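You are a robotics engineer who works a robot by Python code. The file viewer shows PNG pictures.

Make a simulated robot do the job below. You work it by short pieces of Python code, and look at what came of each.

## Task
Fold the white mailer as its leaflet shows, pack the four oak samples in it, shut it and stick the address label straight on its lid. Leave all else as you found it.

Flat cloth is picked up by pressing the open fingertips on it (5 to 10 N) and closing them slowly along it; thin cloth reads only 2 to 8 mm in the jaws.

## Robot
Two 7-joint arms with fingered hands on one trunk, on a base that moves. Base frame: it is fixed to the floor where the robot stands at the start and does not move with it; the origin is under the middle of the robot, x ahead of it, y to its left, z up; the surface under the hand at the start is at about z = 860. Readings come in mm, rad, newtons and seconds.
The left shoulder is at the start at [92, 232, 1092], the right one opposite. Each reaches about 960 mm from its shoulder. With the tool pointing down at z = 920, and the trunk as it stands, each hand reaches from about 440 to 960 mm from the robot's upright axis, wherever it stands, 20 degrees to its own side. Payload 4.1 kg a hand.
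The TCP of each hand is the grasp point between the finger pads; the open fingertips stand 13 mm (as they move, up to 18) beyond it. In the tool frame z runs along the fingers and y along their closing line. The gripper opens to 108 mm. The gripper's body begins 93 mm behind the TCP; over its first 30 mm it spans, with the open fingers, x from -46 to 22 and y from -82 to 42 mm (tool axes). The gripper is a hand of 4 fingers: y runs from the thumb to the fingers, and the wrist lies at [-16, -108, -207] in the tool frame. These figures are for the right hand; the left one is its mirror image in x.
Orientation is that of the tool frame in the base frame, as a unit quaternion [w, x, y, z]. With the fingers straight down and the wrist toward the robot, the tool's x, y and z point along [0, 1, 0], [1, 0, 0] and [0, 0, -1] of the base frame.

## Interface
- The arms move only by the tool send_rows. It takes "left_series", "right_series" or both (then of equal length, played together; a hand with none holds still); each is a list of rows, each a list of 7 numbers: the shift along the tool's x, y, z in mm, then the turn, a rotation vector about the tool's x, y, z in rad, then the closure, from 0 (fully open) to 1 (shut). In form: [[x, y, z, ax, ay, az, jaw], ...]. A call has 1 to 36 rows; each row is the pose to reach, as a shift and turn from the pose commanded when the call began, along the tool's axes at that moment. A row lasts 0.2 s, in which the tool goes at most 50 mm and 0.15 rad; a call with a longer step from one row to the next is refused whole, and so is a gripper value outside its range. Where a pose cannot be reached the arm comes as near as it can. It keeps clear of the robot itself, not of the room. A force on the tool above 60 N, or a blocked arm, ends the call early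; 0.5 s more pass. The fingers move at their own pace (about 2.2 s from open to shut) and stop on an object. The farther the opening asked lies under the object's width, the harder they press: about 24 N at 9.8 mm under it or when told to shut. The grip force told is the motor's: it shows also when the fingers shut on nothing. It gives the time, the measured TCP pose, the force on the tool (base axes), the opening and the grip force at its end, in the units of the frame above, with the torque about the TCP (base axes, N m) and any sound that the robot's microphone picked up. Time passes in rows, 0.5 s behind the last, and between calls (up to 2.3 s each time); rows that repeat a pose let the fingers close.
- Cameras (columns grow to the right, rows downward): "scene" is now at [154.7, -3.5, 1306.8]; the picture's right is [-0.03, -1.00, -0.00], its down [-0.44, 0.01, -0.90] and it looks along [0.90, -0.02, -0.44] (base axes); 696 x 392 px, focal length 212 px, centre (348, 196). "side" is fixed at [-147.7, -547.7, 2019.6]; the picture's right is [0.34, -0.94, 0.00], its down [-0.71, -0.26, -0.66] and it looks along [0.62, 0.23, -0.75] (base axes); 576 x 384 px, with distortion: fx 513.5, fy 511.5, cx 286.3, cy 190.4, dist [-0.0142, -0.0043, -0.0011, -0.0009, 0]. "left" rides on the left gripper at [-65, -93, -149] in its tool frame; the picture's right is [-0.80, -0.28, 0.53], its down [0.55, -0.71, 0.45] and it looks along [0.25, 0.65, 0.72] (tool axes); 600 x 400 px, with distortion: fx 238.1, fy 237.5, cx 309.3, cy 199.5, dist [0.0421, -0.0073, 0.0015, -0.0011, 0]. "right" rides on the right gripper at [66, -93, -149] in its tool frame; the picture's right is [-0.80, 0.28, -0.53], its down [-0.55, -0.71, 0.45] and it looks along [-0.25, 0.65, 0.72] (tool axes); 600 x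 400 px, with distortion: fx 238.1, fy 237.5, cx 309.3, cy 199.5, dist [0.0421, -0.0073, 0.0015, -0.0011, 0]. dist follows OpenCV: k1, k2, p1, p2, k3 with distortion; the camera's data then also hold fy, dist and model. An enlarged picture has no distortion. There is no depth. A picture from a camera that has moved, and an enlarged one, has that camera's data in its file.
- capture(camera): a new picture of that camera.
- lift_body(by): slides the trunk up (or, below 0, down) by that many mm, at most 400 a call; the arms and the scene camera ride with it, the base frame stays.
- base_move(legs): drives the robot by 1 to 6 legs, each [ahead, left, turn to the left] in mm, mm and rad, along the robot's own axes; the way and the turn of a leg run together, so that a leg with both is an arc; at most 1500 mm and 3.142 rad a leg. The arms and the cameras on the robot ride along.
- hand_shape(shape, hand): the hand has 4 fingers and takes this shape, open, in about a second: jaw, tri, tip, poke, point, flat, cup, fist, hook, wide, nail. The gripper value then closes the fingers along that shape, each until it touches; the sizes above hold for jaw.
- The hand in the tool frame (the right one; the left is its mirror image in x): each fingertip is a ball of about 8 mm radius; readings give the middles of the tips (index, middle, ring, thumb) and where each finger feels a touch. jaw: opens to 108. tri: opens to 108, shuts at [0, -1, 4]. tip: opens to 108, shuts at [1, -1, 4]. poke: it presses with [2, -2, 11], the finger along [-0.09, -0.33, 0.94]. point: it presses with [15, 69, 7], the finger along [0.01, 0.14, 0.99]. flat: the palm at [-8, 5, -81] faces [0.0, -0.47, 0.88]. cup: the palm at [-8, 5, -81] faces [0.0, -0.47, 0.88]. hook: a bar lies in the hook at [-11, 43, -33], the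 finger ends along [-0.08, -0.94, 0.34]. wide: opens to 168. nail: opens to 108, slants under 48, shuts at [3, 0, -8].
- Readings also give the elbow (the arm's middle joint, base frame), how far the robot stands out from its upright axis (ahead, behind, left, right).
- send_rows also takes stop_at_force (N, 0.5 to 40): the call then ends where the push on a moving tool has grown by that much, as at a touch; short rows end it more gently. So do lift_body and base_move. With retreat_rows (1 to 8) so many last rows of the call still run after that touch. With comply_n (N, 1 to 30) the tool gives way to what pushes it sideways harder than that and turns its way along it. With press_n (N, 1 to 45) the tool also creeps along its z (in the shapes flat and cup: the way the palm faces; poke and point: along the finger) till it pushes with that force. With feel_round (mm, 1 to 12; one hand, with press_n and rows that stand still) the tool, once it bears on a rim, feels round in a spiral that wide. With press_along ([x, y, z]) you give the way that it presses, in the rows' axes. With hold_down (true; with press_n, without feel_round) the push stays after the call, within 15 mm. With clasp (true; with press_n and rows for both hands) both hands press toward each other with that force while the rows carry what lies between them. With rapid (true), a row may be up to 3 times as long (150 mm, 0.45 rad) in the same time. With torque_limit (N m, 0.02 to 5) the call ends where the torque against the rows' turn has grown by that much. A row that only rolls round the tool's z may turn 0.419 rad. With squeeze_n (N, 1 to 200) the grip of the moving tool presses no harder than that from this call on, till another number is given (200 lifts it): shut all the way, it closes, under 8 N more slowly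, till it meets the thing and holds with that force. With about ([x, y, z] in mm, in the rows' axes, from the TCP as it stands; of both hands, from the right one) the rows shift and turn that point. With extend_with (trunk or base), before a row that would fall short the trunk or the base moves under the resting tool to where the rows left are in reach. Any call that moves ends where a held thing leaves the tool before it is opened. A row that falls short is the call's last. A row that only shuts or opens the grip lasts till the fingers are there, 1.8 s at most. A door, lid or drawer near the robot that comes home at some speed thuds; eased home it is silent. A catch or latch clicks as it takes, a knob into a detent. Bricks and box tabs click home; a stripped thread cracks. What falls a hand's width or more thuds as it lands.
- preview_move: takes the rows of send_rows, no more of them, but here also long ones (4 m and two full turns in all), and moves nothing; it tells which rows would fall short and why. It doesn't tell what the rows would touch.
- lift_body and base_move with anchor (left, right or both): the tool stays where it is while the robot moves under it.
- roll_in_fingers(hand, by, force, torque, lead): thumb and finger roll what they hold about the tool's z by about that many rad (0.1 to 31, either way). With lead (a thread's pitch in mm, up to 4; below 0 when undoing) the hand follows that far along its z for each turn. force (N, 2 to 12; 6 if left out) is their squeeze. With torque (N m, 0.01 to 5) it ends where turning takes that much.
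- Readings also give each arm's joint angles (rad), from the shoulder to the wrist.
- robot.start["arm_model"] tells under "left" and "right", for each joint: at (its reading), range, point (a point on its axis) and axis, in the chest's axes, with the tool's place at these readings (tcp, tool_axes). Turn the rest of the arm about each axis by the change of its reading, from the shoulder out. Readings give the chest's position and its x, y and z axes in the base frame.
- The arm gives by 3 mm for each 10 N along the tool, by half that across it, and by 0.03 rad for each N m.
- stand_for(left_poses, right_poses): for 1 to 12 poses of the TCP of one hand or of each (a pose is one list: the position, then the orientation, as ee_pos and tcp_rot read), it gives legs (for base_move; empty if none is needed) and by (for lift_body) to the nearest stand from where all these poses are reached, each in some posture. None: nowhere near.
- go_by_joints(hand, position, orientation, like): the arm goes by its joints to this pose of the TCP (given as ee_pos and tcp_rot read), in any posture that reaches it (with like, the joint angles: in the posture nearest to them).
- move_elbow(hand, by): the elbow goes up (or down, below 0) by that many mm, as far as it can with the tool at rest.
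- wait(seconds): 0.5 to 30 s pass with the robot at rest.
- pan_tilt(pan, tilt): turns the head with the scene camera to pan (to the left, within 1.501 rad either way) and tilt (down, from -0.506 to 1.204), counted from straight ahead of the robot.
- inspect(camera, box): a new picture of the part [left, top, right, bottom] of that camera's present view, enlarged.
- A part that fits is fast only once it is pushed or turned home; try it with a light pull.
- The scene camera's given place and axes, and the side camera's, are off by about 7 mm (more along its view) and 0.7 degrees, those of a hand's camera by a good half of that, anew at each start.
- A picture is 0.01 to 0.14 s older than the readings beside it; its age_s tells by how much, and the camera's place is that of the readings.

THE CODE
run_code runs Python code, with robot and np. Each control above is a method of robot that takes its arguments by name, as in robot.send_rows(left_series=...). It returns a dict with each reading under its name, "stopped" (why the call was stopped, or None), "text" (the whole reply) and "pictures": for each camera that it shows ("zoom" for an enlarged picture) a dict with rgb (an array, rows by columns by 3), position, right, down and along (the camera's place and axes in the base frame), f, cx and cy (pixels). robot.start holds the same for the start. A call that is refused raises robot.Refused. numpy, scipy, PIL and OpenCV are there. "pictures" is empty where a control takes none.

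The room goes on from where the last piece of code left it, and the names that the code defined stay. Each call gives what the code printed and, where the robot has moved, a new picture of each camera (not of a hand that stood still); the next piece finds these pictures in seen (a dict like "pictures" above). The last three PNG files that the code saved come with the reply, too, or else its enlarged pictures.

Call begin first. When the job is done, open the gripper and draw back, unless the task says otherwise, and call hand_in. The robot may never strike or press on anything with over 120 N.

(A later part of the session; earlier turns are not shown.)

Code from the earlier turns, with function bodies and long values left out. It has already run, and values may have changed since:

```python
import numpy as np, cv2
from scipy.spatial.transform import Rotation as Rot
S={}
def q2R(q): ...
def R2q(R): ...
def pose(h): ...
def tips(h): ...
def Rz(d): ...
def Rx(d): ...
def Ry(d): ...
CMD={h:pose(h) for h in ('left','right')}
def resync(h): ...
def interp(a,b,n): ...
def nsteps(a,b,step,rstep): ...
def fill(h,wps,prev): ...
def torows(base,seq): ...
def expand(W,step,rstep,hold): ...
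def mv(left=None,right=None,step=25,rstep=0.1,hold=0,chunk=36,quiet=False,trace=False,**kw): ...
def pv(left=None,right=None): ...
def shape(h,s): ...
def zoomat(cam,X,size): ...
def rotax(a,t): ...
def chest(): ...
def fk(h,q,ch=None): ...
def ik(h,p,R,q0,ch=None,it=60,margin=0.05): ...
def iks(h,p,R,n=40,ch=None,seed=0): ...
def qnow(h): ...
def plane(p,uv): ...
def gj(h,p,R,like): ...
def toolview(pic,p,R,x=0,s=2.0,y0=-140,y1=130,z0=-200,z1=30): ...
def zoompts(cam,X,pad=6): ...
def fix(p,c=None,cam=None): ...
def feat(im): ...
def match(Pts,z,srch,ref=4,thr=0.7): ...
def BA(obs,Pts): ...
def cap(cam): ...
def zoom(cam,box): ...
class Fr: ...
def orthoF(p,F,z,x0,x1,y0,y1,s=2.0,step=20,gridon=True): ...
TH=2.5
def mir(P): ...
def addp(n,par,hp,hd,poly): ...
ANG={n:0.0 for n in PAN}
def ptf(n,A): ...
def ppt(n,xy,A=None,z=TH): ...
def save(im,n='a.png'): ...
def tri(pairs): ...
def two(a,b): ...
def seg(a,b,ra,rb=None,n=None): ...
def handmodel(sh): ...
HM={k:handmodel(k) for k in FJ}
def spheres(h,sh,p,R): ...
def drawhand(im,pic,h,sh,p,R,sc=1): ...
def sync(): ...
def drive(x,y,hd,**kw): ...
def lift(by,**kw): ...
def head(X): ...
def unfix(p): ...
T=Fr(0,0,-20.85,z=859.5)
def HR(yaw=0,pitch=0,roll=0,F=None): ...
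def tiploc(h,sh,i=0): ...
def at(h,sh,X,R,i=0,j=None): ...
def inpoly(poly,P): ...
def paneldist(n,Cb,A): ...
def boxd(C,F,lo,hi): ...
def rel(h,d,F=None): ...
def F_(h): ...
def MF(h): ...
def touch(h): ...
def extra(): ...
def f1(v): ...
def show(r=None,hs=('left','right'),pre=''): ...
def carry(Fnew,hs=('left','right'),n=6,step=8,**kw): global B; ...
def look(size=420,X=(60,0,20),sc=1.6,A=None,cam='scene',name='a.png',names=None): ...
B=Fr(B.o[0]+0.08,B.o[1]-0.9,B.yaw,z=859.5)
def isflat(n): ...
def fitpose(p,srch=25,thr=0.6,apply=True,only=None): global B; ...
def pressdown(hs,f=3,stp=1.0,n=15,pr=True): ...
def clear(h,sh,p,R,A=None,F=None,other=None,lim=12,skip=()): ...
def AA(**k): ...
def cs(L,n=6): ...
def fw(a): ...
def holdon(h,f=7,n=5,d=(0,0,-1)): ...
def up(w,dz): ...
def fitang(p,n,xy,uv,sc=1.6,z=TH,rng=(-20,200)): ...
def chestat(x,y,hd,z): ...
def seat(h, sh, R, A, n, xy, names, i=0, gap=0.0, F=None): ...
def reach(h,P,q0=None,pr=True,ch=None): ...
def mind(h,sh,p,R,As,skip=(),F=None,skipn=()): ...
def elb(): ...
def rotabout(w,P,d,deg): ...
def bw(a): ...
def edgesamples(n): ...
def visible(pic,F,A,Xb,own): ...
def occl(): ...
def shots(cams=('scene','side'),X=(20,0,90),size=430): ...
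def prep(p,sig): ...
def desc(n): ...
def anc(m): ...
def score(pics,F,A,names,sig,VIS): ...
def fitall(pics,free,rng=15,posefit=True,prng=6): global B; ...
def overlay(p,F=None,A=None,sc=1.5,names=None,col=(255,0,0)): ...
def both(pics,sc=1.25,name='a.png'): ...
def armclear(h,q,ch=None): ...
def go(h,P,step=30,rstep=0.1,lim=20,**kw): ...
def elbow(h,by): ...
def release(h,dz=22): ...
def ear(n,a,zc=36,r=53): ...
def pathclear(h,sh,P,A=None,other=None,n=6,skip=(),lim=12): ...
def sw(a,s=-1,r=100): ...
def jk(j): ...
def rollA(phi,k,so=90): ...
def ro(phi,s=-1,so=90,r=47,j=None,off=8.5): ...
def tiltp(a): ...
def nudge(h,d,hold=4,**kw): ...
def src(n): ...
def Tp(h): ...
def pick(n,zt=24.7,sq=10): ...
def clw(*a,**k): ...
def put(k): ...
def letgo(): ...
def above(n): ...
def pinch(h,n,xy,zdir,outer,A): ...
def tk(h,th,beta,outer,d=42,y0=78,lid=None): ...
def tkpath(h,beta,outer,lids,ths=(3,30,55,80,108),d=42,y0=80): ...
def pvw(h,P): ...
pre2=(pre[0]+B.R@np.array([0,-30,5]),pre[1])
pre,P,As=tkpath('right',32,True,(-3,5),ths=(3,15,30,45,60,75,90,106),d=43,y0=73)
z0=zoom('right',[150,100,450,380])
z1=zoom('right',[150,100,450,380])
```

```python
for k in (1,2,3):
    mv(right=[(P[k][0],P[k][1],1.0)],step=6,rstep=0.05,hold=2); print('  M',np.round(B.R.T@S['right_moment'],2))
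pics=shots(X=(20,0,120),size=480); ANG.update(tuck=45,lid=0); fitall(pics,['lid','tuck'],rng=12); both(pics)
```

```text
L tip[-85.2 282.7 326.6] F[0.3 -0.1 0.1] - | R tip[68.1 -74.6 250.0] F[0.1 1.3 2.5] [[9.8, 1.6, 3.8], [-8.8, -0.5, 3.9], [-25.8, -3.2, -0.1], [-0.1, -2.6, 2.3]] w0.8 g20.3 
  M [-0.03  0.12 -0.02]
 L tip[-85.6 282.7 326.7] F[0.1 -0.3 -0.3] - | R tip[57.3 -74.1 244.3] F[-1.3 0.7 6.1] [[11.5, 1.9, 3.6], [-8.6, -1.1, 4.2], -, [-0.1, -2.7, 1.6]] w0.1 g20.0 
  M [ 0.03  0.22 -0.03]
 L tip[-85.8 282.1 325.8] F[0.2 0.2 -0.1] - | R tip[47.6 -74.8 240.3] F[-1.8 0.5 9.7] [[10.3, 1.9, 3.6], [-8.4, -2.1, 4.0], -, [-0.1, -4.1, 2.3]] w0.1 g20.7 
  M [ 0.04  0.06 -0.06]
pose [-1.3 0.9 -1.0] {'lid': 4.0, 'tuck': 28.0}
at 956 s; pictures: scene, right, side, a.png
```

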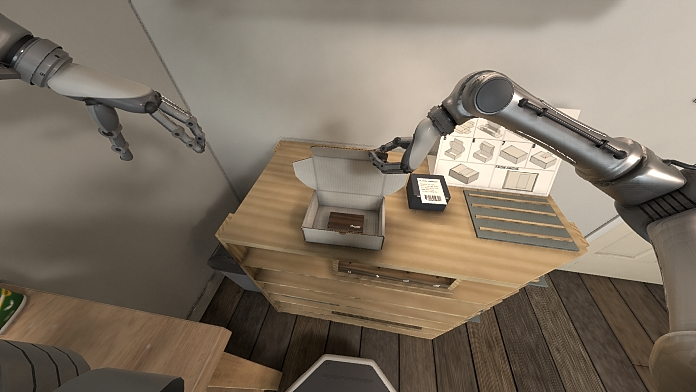

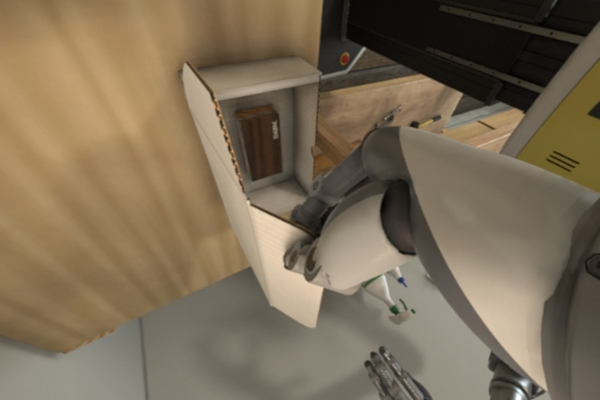

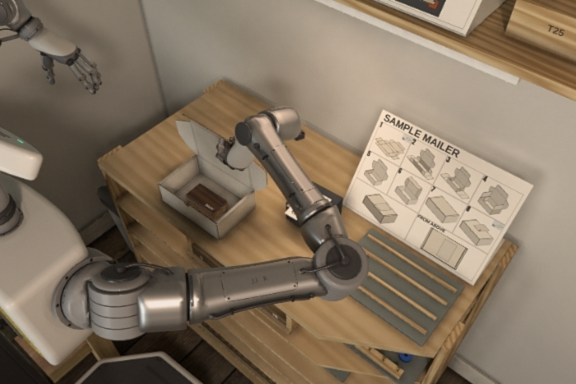

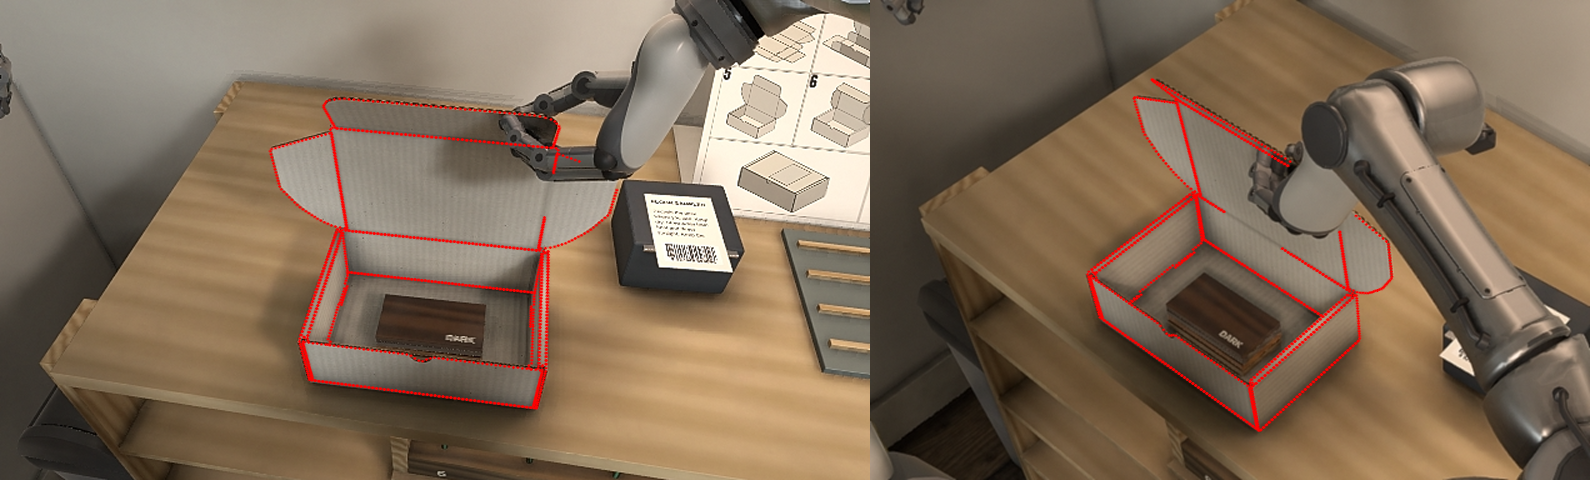

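```python
for k in (4,5,6):
    r=mv(right=[(P[k][0],P[k][1],1.0)],step=6,rstep=0.05,hold=2); print('  M',np.round(B.R.T@S['right_moment'],2))
    if r['stopped'] or np.linalg.norm(S['right_force'])>18: break
pics=shots(X=(20,0,120),size=480); ANG.update(tuck=[0,0,0,0,48,65,80][k],lid=6); fitall(pics,['lid','tuck'],rng=15); both(pics)
```

```text
L tip[-89.3 279.9 325.8] F[0.3 0.5 -0.2] - | R tip[41.1 -72.7 234.5] F[-1.4 1.0 8.3] [[7.5, 0.9, 3.8], [-8.7, -1.7, 3.9], [-25.9, -5.1, -0.1], [-0.6, -2.8, 1.2]] w0.1 g20.2 
  M [-0.01  0.02  0.02]
 L tip[-89.1 279.8 325.8] F[0.1 -0.1 -0.2] - | R tip[38.5 -74.1 221.7] F[-0.9 1.4 6.2] [[9.0, 0.7, 4.0], [-9.1, -0.8, 4.0], [-26.7, -2.6, 0.3], [-0.1, -4.9, 2.8]] w0.1 g19.6 
  M [ 0.04 -0.02  0.05]
 L tip[-89.2 279.8 325.8] F[-0.1 -0.4 0.1] - | R tip[34.6 -73.2 214.4] F[-1.0 0.4 6.3] [[8.1, 1.1, 4.2], [-10.4, -1.9, 4.1], [-25.6, -3.6, 0.8], [0.1, -2.9, 1.9]] w0.1 g19.9 
  M [-0.02 -0.04 -0.04]
pose [1.2 -0.2 0.4] {'lid': 4.0, 'tuck': 81.0}
at 962 s; pictures: scene, right, side, a.png
```

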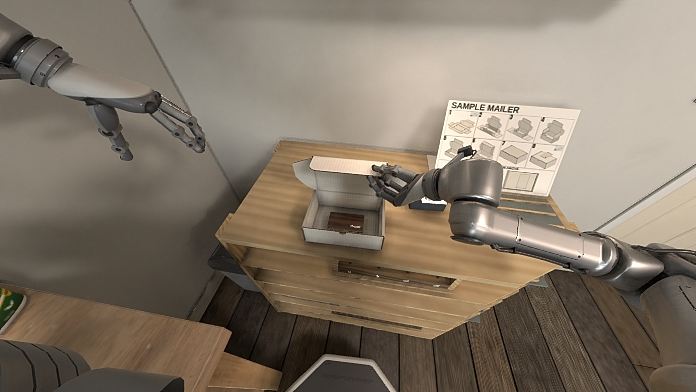

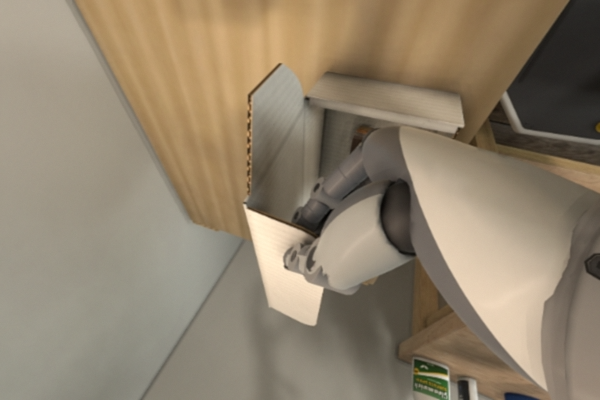

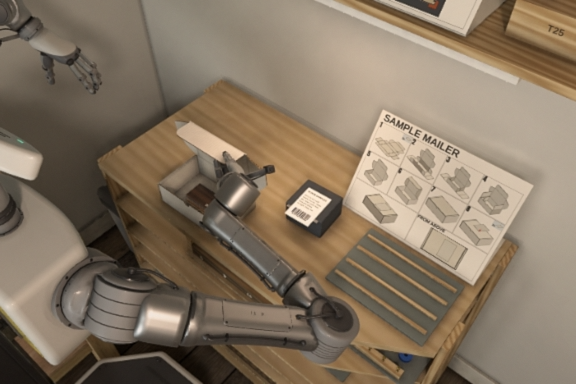

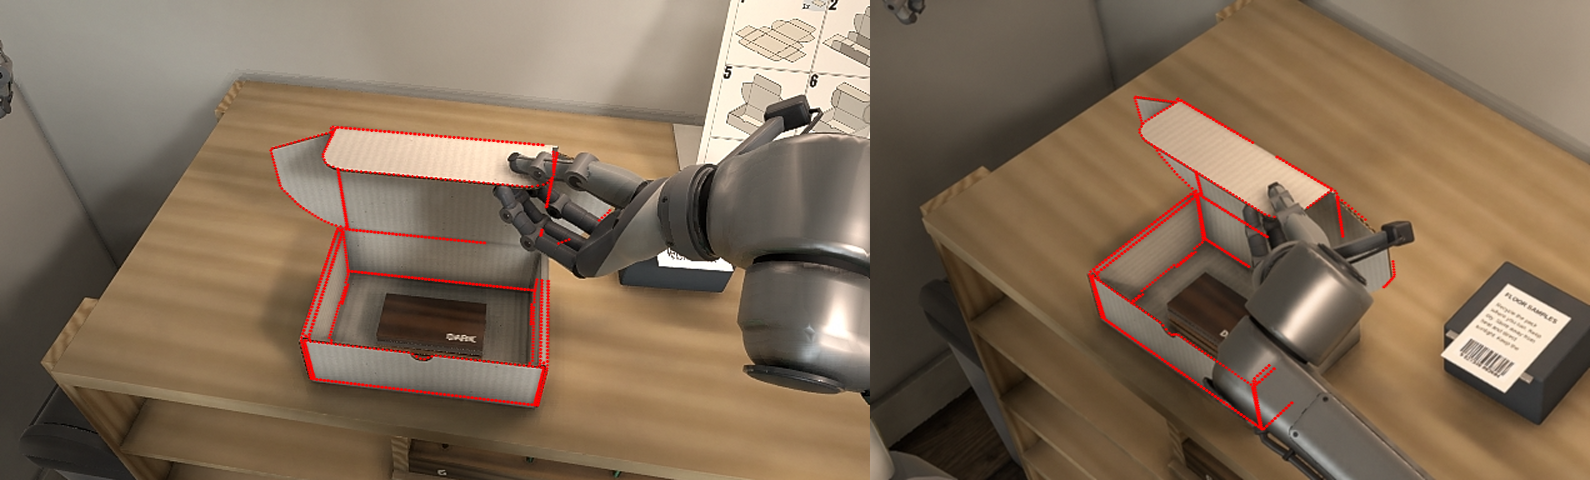

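```python
def tkp(th,l): 
    w,A=tk('right',th,32,True,43,73,l); return (w[0],w[1],1.0)
print(pvw('right',[tkp(101,4),tkp(112,5)]))
go('right',[tkp(101,4),tkp(112,5)],step=6,rstep=0.05,hold=2)
pics=shots(X=(20,0,120),size=480); ANG.update(tuck=103,lid=5); fitall(pics,['lid','tuck'],rng=12); both(pics)
for th,l in ((100,3),(88,1),(78,-1),(70,-2)):
    mv(right=[tkp(th,l)],step=6,rstep=0.05,hold=2); print(th,'  M',np.round(B.R.T@S['right_moment'],2))
    if MF('right')[2]<0.5: break
```

```text
every row is in reach
 L tip[-88.3 280.7 325.8] F[-0.0 -0.4 0.2] - | R tip[35.7 -75.6 201.0] F[-1.0 1.2 5.8] [[8.6, 1.1, 3.6], [-10.2, -0.9, 3.9], [-26.0, -3.0, 0.3], [0.0, -3.5, 3.0]] w0.7 g19.5 
pose [-0.9 -0.0 -0.2] {'lid': 5.0, 'tuck': 102.0}
 L tip[-88.0 280.5 325.7] F[-0.3 0.2 0.0] - | R tip[36.4 -75.8 205.1] F[-0.2 1.7 3.6] [[8.7, 0.8, 4.2], [-9.9, -1.0, 3.2], [-24.7, -2.6, -1.8], [1.0, -3.0, 2.3]] w0.6 g20.0 
100   M [ 0.   -0.03 -0.02]
 L tip[-87.8 280.4 325.7] F[-0.1 -0.0 0.1] - | R tip[39.7 -75.4 212.3] F[0.1 1.0 2.1] [[10.6, 1.2, 4.9], [-8.7, 0.6, 4.0], [-24.9, 0.0, -0.6], [1.1, -2.5, 1.9]] w1.2 g20.1 
88   M [-0.03 -0.05 -0.01]
 L tip[-87.9 280.2 325.8] F[0.0 -0.2 -0.1] - | R tip[45.2 -75.5 219.4] F[-0.3 0.2 1.9] [[10.4, 0.7, 3.6], [-8.8, -0.9, 3.3], [-25.6, -0.8, -0.6], [1.3, -2.1, 1.9]] w0.4 g20.5 
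78   M [ 0.   -0.07  0.05]
 L tip[-87.7 281.1 325.0] F[-0.2 0.1 -0.1] - | R tip[47.9 -75.5 224.1] F[0.2 0.6 0.8] [[9.3, 0.8, 4.4], [-9.5, 0.0, 3.7], [-25.1, 0.5, -0.8], [1.0, -1.5, 1.3]] w1.2 g19.7 
70   M [-0.03 -0.    0.01]
at 972 s; pictures: scene, right, side, a.png
```

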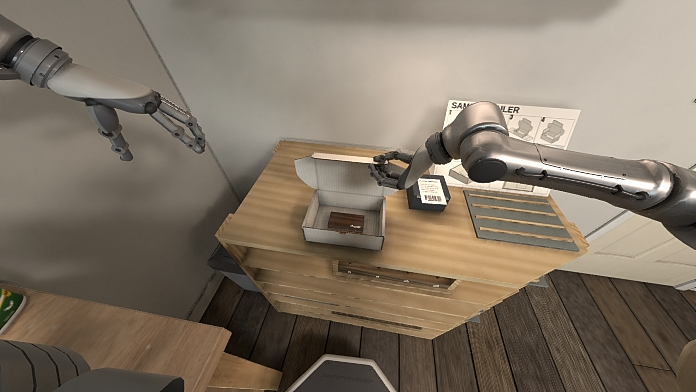

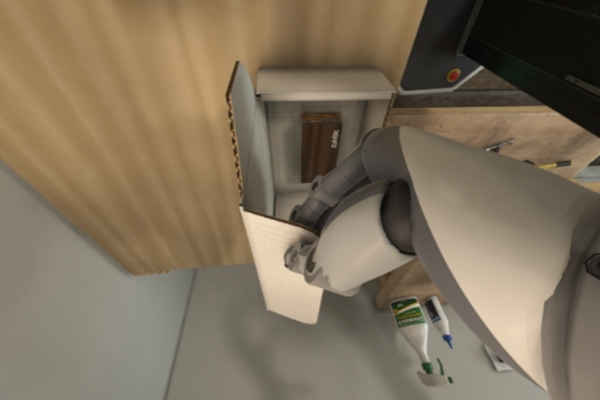

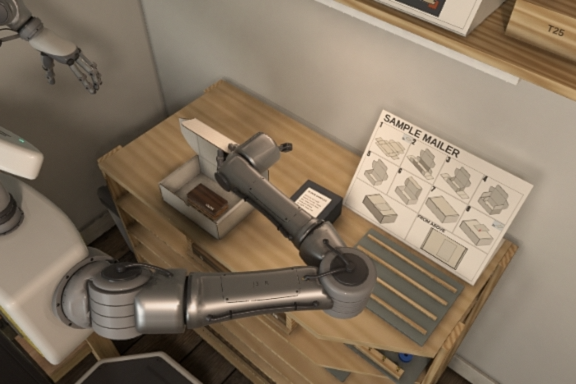

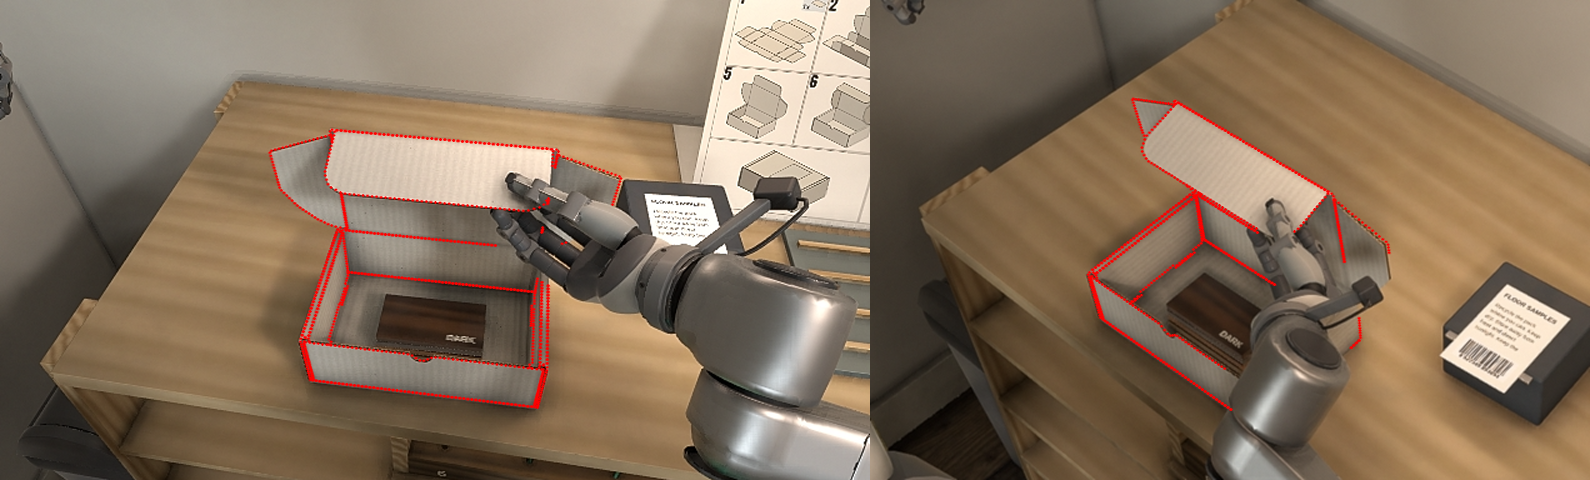

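```python
w=tkp(63,-3)
mv(right=[w],step=6,rstep=0.05,quiet=True)
mv(right=[(w[0],w[1],0.65)],hold=3)
mv(right=[(w[0]-75*w[1][:,2],w[1],0.65)],step=12,stop_at_force=4)
go('right',[(B(-20,-250,250),HR(70,20),0.65)])
pics=shots(X=(20,0,120),size=480); ANG.update(tuck=63,lid=-2); fitall(pics,['lid','tuck','dustL','dustR'],rng=15); both(pics)
print(qnow('right'))
```

```text
L tip[-87.7 280.9 325.0] F[-0.0 -0.1 0.2] - | R tip[42.3 -74.7 211.7] F[0.2 -0.3 0.1] - w39.3 g0.0 
 L tip[-87.9 280.5 325.2] F[0.0 -0.6 0.1] - | R tip[7.4 -138.4 231.8] F[-0.7 0.2 0.7] - w39.3 g0.1 
 L tip[-86.7 280.4 326.2] F[-0.3 1.2 0.1] - | R tip[-19.3 -223.7 257.0] F[0.6 -1.1 0.9] - w39.3 g0.0 
pose [2.1 -0.3 -0.6] {'lid': -2.5, 'tuck': 61.5, 'dustL': 6.0, 'dustR': 0.0}
[ 1.223  1.635 -1.129  2.334  2.122 -0.492 -0.447]
at 985 s; pictures: scene, right, side, a.png
```

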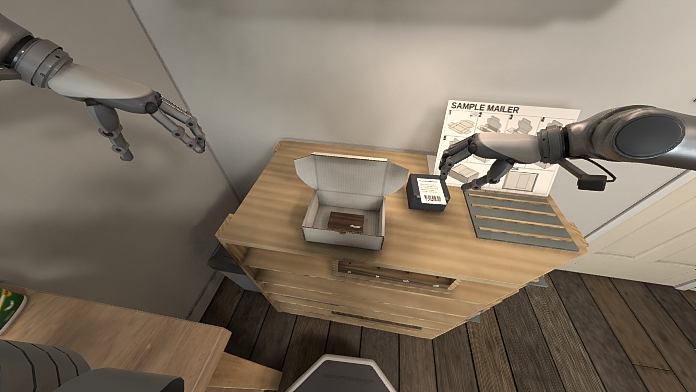

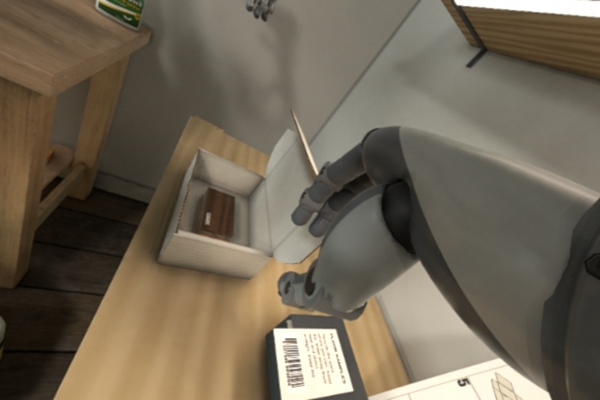

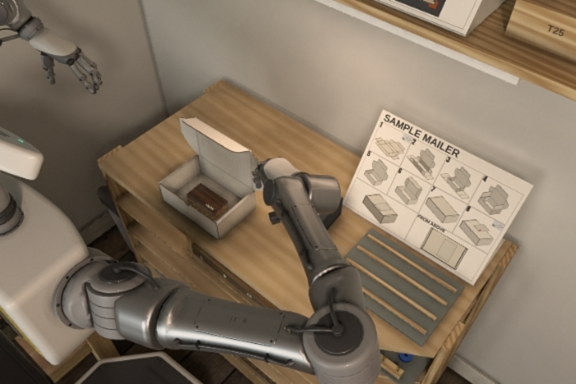

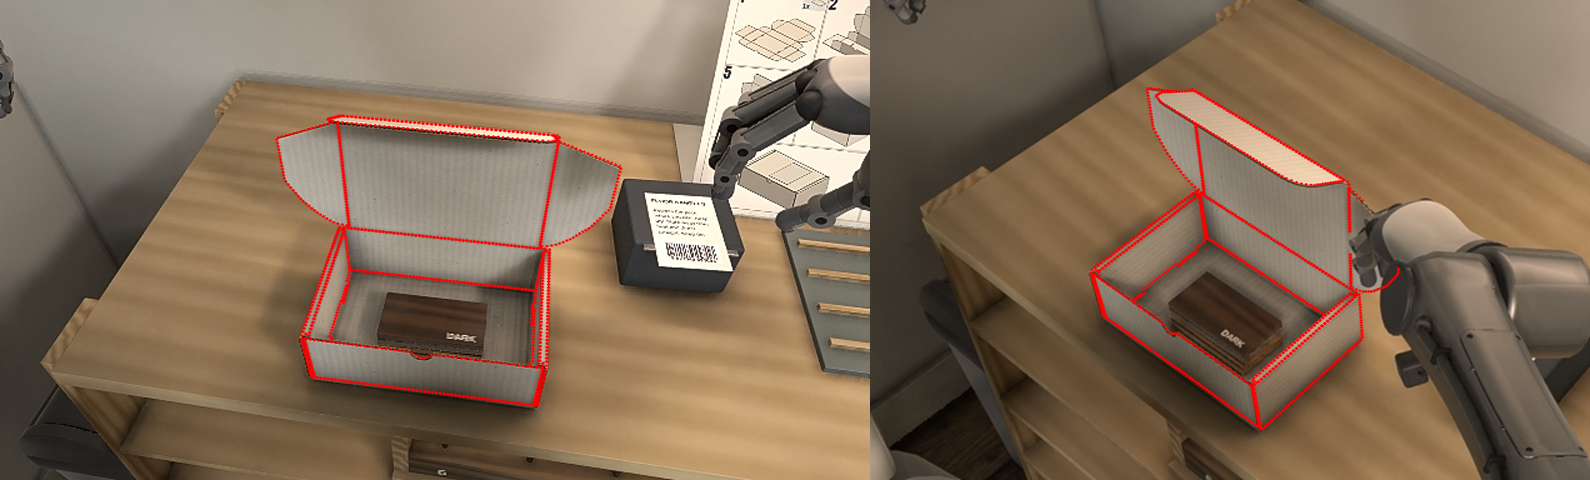

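```python
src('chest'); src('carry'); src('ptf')
M,tg=HM['point']
for m,g in zip(M,tg):
    if g in('tip0','f0'): print(g,np.round(m,1))
print(tiploc('right','point'))
def fingR(h,pitch,toe,rho):
    # finger direction: pitch below horizontal, toe-in from box +x; rho=0: back of the finger faces the box's middle, 90: its thumb side does
    p,t=np.radians(pitch),np.radians(toe)
    f=np.array([np.cos(p)*np.cos(t),np.cos(p)*np.sin(t),-np.sin(p)]); n=np.array([-np.sin(t),np.cos(t),0.]); u=np.cross(f,n)
    r=np.radians(rho); y=np.cos(r)*n+np.sin(r)*u; x=np.cross(y,f)
    ft=np.array([0.01,0.14,0.99]); ft/=np.linalg.norm(ft); yt=np.array([0,1.,0])-ft*ft[1]; yt/=np.linalg.norm(yt); xt=np.cross(yt,ft)
    R=np.c_[x,y,f]@np.c_[xt,yt,ft].T
    if h=='left': R=np.diag([1,-1,1.])@R@np.diag([-1,1,1.])
    return B.R@R
for rho in (0,30,60):
    R=fingR('right',50,20,rho); print(rho,np.round(B.R.T@R,2).tolist(), 'wrist rel tip',np.round(B.R.T@R@(np.array([-16,-108,-207])-tiploc('right','point'))))
```

```text
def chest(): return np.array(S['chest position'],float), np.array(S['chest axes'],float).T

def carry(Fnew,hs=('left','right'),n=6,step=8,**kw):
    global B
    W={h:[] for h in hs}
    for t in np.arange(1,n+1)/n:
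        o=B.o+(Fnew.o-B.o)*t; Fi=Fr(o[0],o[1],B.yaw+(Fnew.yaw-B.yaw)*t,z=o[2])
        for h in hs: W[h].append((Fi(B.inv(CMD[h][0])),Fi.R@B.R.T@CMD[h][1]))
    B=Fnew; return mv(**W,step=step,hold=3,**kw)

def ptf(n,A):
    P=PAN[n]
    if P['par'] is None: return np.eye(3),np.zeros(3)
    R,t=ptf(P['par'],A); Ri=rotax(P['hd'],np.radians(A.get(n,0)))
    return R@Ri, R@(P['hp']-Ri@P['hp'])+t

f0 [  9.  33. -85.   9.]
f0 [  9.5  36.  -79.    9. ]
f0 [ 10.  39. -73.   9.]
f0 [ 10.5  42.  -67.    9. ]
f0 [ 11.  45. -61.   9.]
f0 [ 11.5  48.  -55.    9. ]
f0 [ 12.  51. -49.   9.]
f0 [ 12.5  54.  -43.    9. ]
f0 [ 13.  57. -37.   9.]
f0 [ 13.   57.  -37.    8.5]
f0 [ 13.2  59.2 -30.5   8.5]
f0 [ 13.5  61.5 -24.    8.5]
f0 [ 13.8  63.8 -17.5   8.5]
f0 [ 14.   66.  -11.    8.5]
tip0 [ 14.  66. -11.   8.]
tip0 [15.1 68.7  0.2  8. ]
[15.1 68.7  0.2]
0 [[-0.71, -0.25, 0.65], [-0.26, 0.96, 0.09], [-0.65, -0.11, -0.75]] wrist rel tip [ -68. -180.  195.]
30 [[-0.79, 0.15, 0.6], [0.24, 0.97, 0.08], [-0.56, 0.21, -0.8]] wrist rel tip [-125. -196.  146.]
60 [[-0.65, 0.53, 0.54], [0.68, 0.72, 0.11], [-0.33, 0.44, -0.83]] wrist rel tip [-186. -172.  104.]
at 985 s; pictures: none, as the robot has not moved
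```

```python
def lidpt(n,s,y,A):  # n: in front of the lid's inner face, s: along the lid from its hinge
    return ppt('lid',(145+s,y,TH/2+n),A)[0]
def clap(h,th,lid,n,s,R,gap=0.0):
    sg=-1 if h=='right' else 1; nm='dustR' if h=='right' else 'dustL'
    A=AA(dustL=th,dustR=th,lid=lid); y=230.
    for k in range(60):
        p=B(lidpt(n,s,sg*y,A))-R@tiploc(h,'point'); C,r,tg=spheres(h,'point',p,R)
        d=(paneldist(nm,B.inv(C),A)-r).min()-gap
        if abs(d)<0.05: break
        y-=min(d,6)
    return (p,R,0.0),A,y
KEY=[(4,-2,-22,74),(20,0,-3,74),(40,2,17,76),(60,4,28,80),(80,6,32,90),(96,8,30,100)]
KEY2=[(96,20,30,103),(96,32,30,105),(96,44,30,105),(96,56,30,105)]
def clappath(h,keys,pit=45,toe=8,rho=20):
    out=[]
    for th,l,n,s in keys:
        R=fingR(h,pit+max(0,l-8)*0.25,toe+max(0,th-60)*0.3,rho); out.append(clap(h,th,l,n,s,R))
    return out
c,C=chest(); sh=T.R@np.array([-85,0,0.]); ch2=(c+sh,C)
for h in ('right','left'):
    L=clappath(h,KEY+KEY2)
    if h=='right':
        for w,A,y in L: print(round(A['dustR']),round(A['lid']),'tip',np.round(B.inv(w[0]+w[1]@tiploc(h,'point')),1),cs(clear(h,'point',w[0],w[1],A=A,lim=22),6))
    o=reach(h,[l[0] for l in L],ch=ch2,pr=False)
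    for x in o[::3]: print(h,round(x[0],1),np.round(x[2],2),np.round(T.inv(x[3])),armclear(h,x[2],ch2))
```

```text
4 -2 tip [ 100.3 -167.2  144.7] f0/dustR:0.0 tip0/dustR:9.4 tip3/dustR:21.1
20 0 tip [  78.8 -164.2  145.7] f0/dustR:0.0 tip0/dustR:7.6 tip3/dustR:21.4
40 2 tip [  56.1 -153.7  147.3] f0/dustR:0.0 tip0/dustR:5.1 tip3/dustR:21.5
60 4 tip [  42.3 -135.9  149.9] f0/dustR:0.0 tip0/dustR:2.2 tip3/dustR:19.9
80 6 tip [  34.6 -120.1  158.3] tip0/dustR:0.0 f0/dustR:1.6
96 8 tip [  32.3 -111.2  167. ] tip0/dustR:0.0 f0/dustR:3.9 tip0/lid:21.3
96 20 tip [  12.5 -111.2  158.8] tip0/dustR:0.0 f0/dustR:3.5 tip0/lid:21.3
96 32 tip [  -5.3 -111.2  145.6] tip0/dustR:0.0 f0/dustR:3.0 tip0/lid:21.3 f0/tuck:21.4 f0/lid:21.9
96 44 tip [ -18.9 -111.2  127.3] tip0/dustR:0.0 f0/dustR:2.6 f0/tuck:18.8 f0/lid:19.1 tip0/lid:19.6
96 56 tip [ -28.4 -111.2  106.5] tip0/dustR:0.0 f0/dustR:2.1 f0/lid:13.7 tip0/lid:17.0 f0/tuck:17.4
right 0.0 [ 0.98  1.16 -1.21  1.96  0.55 -0.45  0.04] [ 357. -362.  324.] (212.0589518965184, 'disp')
right 0.0 [ 0.89  1.15 -1.15  2.15  0.41 -0.62  0.15] [ 346. -368.  306.] (246.72400409332522, 'table')
right 0.0 [ 1.06  1.21 -1.3   2.17  0.66 -0.47 -0.03] [ 358. -366.  353.] (259.09353980265956, 'disp')
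right 0.0 [ 1.06  1.2  -1.37  2.21  0.73 -0.53 -0.02] [ 360. -364.  349.] (237.27178156560012, 'table')
left 0.0 [ 1.14  1.28 -1.42  1.86  1.   -0.18 -0.35] [269. 724. 382.] (101.14601905142271, 'spray')
left 0.0 [ 0.92  1.31 -1.19  2.07  0.72 -0.34 -0.15] [234. 740. 348.] (71.1568913003882, 'spray')
left 0.0 [ 1.31  1.37 -1.59  2.09  1.18 -0.17 -0.5 ] [256. 728. 428.] (126.1378127799864, 'spray')
left 0.0 [ 1.3   1.36 -1.65  2.14  1.22 -0.24 -0.49] [258. 727. 424.] (123.78794027281609, 'spray')
at 985 s; pictures: none, as the robot has not moved
```

```python
t=T(0,150,0); drive(t[0],t[1],T.yaw+4)
shape('right','point'); shape('left','point')
head(B(20,0,100))
pics=shots(X=(20,0,120),size=480); fitall(pics,['lid','tuck','dustL','dustR'],rng=6)
LL={h:clappath(h,KEY) for h in ('left','right')}
def outw(h,w,d,dz=0): return (w[0]+B.R@np.array([0,d if h=='left' else -d,dz]),w[1],0.0)
for h in ('right','left'):
    w=LL[h][0][0]
    go(h,[outw(h,w,70,70),outw(h,w,25,0)])
    print(h,qnow(h),np.round(T.inv(S[h+'_elbow'])),armclear(h,qnow(h)))
pics=shots(X=(20,0,120),size=480); fitall(pics,['lid','tuck','dustL','dustR'],rng=6); both(pics)
```

```text
base [49.6, 137.5, -0.289] None 
pose [-0.9 -0.2 -0.1] {'lid': -2.5, 'tuck': 60.5, 'dustL': 5.0, 'dustR': -0.5}
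 L tip[-181.8 274.1 326.5] F[0.4 0.6 0.9] - | R tip[97.7 -192.4 146.4] F[-0.5 -0.6 0.0] - 
right [ 0.899  1.187 -1.124  1.984  0.62  -0.461 -0.061] [ 339. -379.  319.] (220.37576885907714, 'disp')
 L tip[100.2 199.2 142.9] F[0.1 0.3 -0.5] - | R tip[98.0 -192.6 146.7] F[0.1 0.3 -0.2] - 
left [ 1.182  1.342 -1.468  1.861  1.237 -0.136 -0.574] [254. 722. 403.] (110.14539358493926, 'spray')
pose [0.3 0.0 0.0] {'lid': -2.5, 'tuck': 60.5, 'dustL': 5.5, 'dustR': 2.5}
at 997 s; pictures: scene, right, left, side, a.png
```

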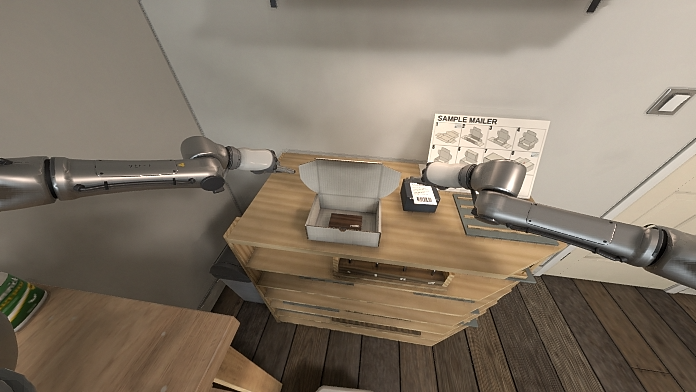

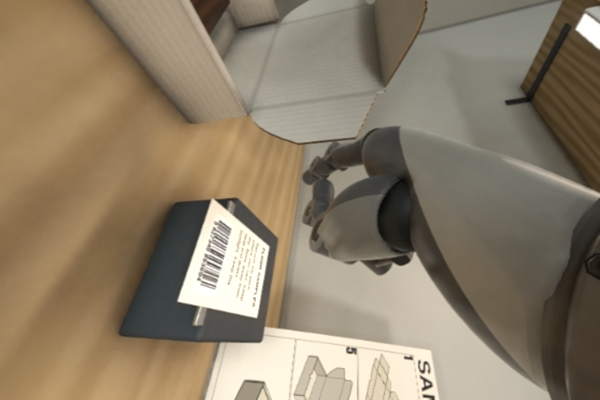

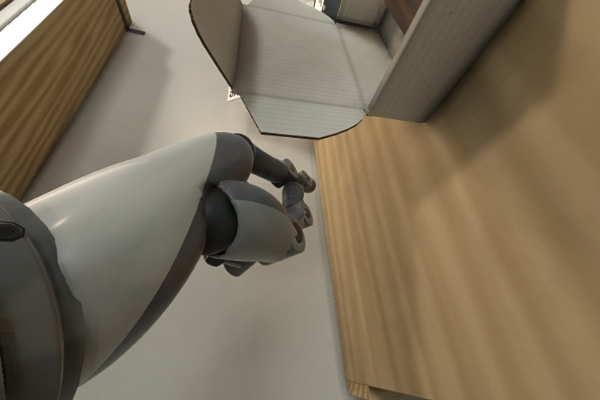

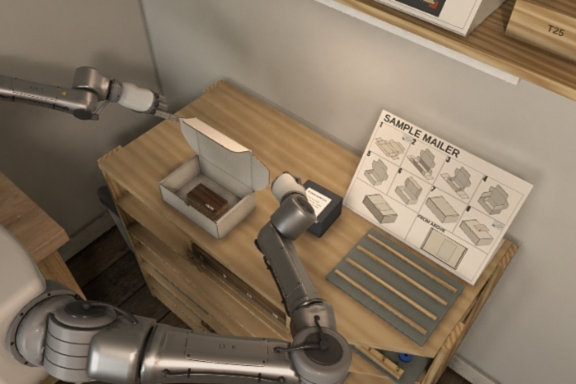

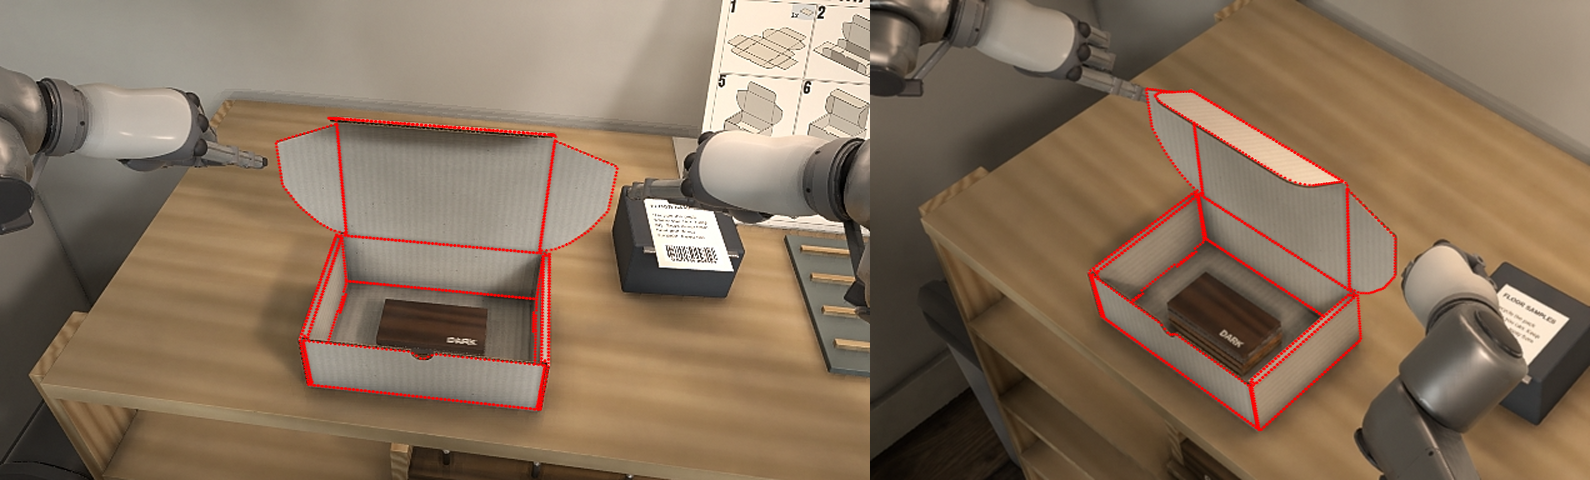

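```python
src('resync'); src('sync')
for h in ('left','right'):
    print(h,np.round(B.R.T@(pose(h)[0]-CMD[h][0]),1),np.round(np.degrees(Rot.from_matrix(pose(h)[1].T@CMD[h][1]).as_rotvec()),1),S[h+'_fingertips'][0]); resync(h)
LL={h:clappath(h,KEY) for h in ('left','right')}
mv(left=[outw('left',LL['left'][0][0],8)],right=[outw('right',LL['right'][0][0],8)],step=5,hold=3)
for h in ('left','right'):
    print(h,np.round(B.R.T@(pose(h)[0]-CMD[h][0]),1),S[h+'_fingertips'][0])
zr=zoom('right',[230,90,410,210]); zl=zoom('left',[200,90,380,210])
save(np.hstack([zl['rgb'],zr['rgb']]),'a.png')
```

```text
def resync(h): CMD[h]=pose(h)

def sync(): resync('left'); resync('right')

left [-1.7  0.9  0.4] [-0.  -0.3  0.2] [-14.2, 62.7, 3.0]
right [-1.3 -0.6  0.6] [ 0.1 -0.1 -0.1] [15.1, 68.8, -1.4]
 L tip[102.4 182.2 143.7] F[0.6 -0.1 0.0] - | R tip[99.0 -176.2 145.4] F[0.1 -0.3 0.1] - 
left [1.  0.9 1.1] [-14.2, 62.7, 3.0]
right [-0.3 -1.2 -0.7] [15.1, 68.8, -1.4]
at 999 s; pictures: scene, right, left, side, a.png
```

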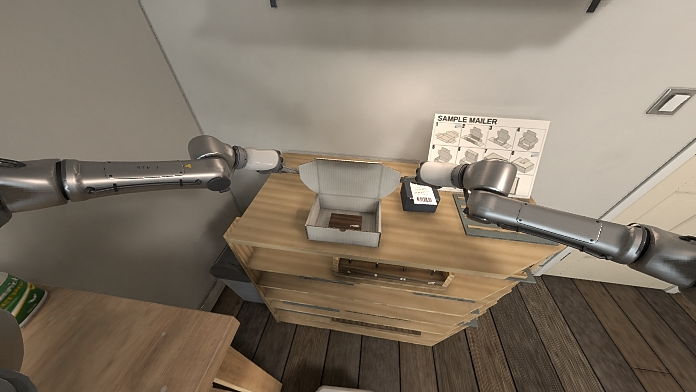

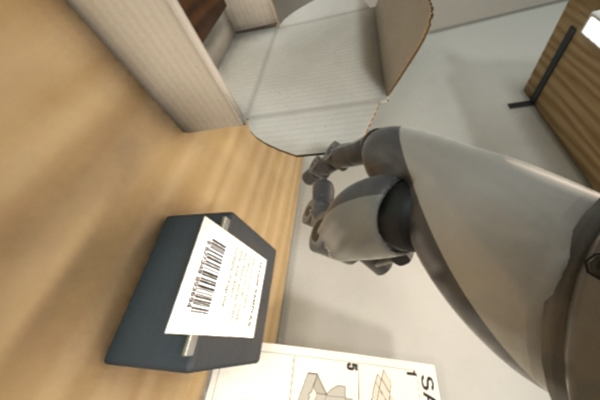

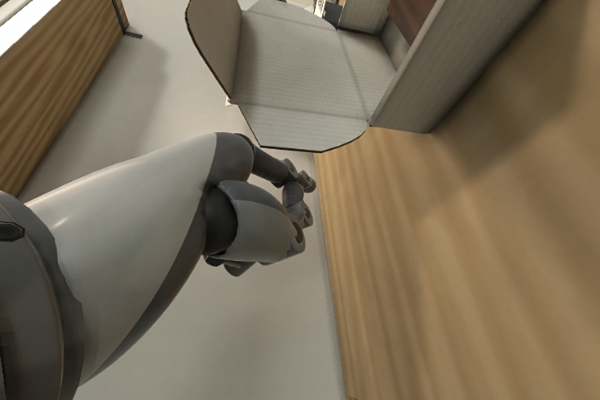

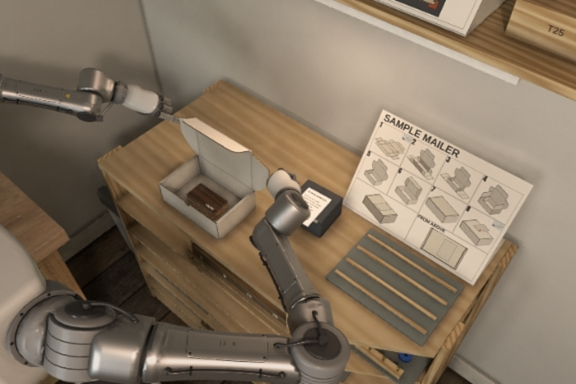

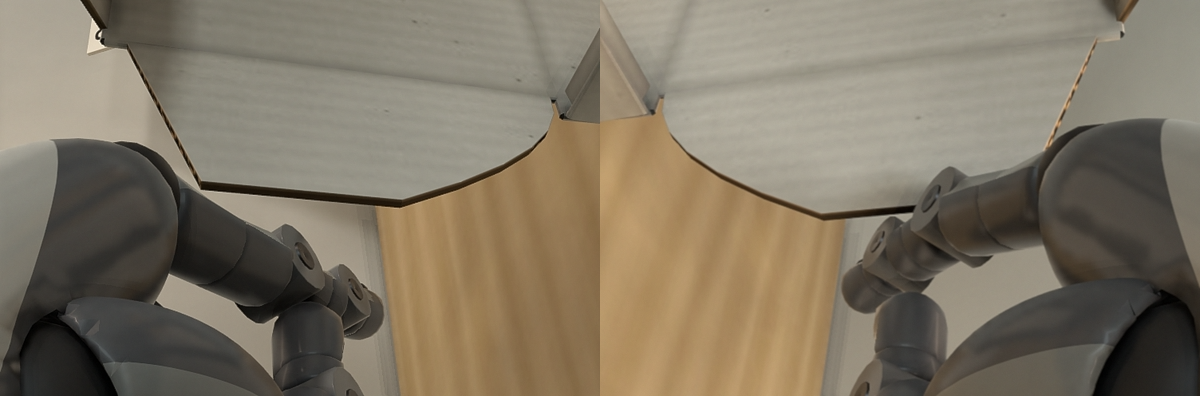

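```python
OFF={'left':-7.0,'right':0.0}
def cw(h,w): return outw(h,w,OFF[h])
for k in (0,1,2):
    mv(left=[cw('left',LL['left'][k][0])],right=[cw('right',LL['right'][k][0])],step=3,hold=2)
pics=shots(X=(20,0,120),size=480); ANG.update(dustL=35,dustR=35,lid=3); fitall(pics,['lid','tuck','dustL','dustR'],rng=20); both(pics)
```

```text
L tip[100.4 166.1 142.7] F[0.0 -0.1 -0.1] - | R tip[100.9 -168.9 144.2] F[0.1 -0.0 0.2] [[17.4, 71.3, -23.8], -, -, -] 
 L tip[78.4 154.5 149.9] F[0.4 0.1 0.4] [[-19.6, 52.2, -64.0], -, -, -] | R tip[76.2 -162.6 144.9] F[0.0 -0.1 -0.0] - 
 L tip[56.2 145.6 149.4] F[0.2 0.4 0.5] - | R tip[56.1 -154.2 148.0] F[0.5 -0.7 -0.2] [[17.7, 74.3, -6.3], -, -, -] 
pose [-41.4 10.7 6.7] {'lid': 0.5, 'tuck': 62.5, 'dustL': 23.5, 'dustR': 7.5}
at 1007 s; pictures: scene, right, left, side, a.png
```

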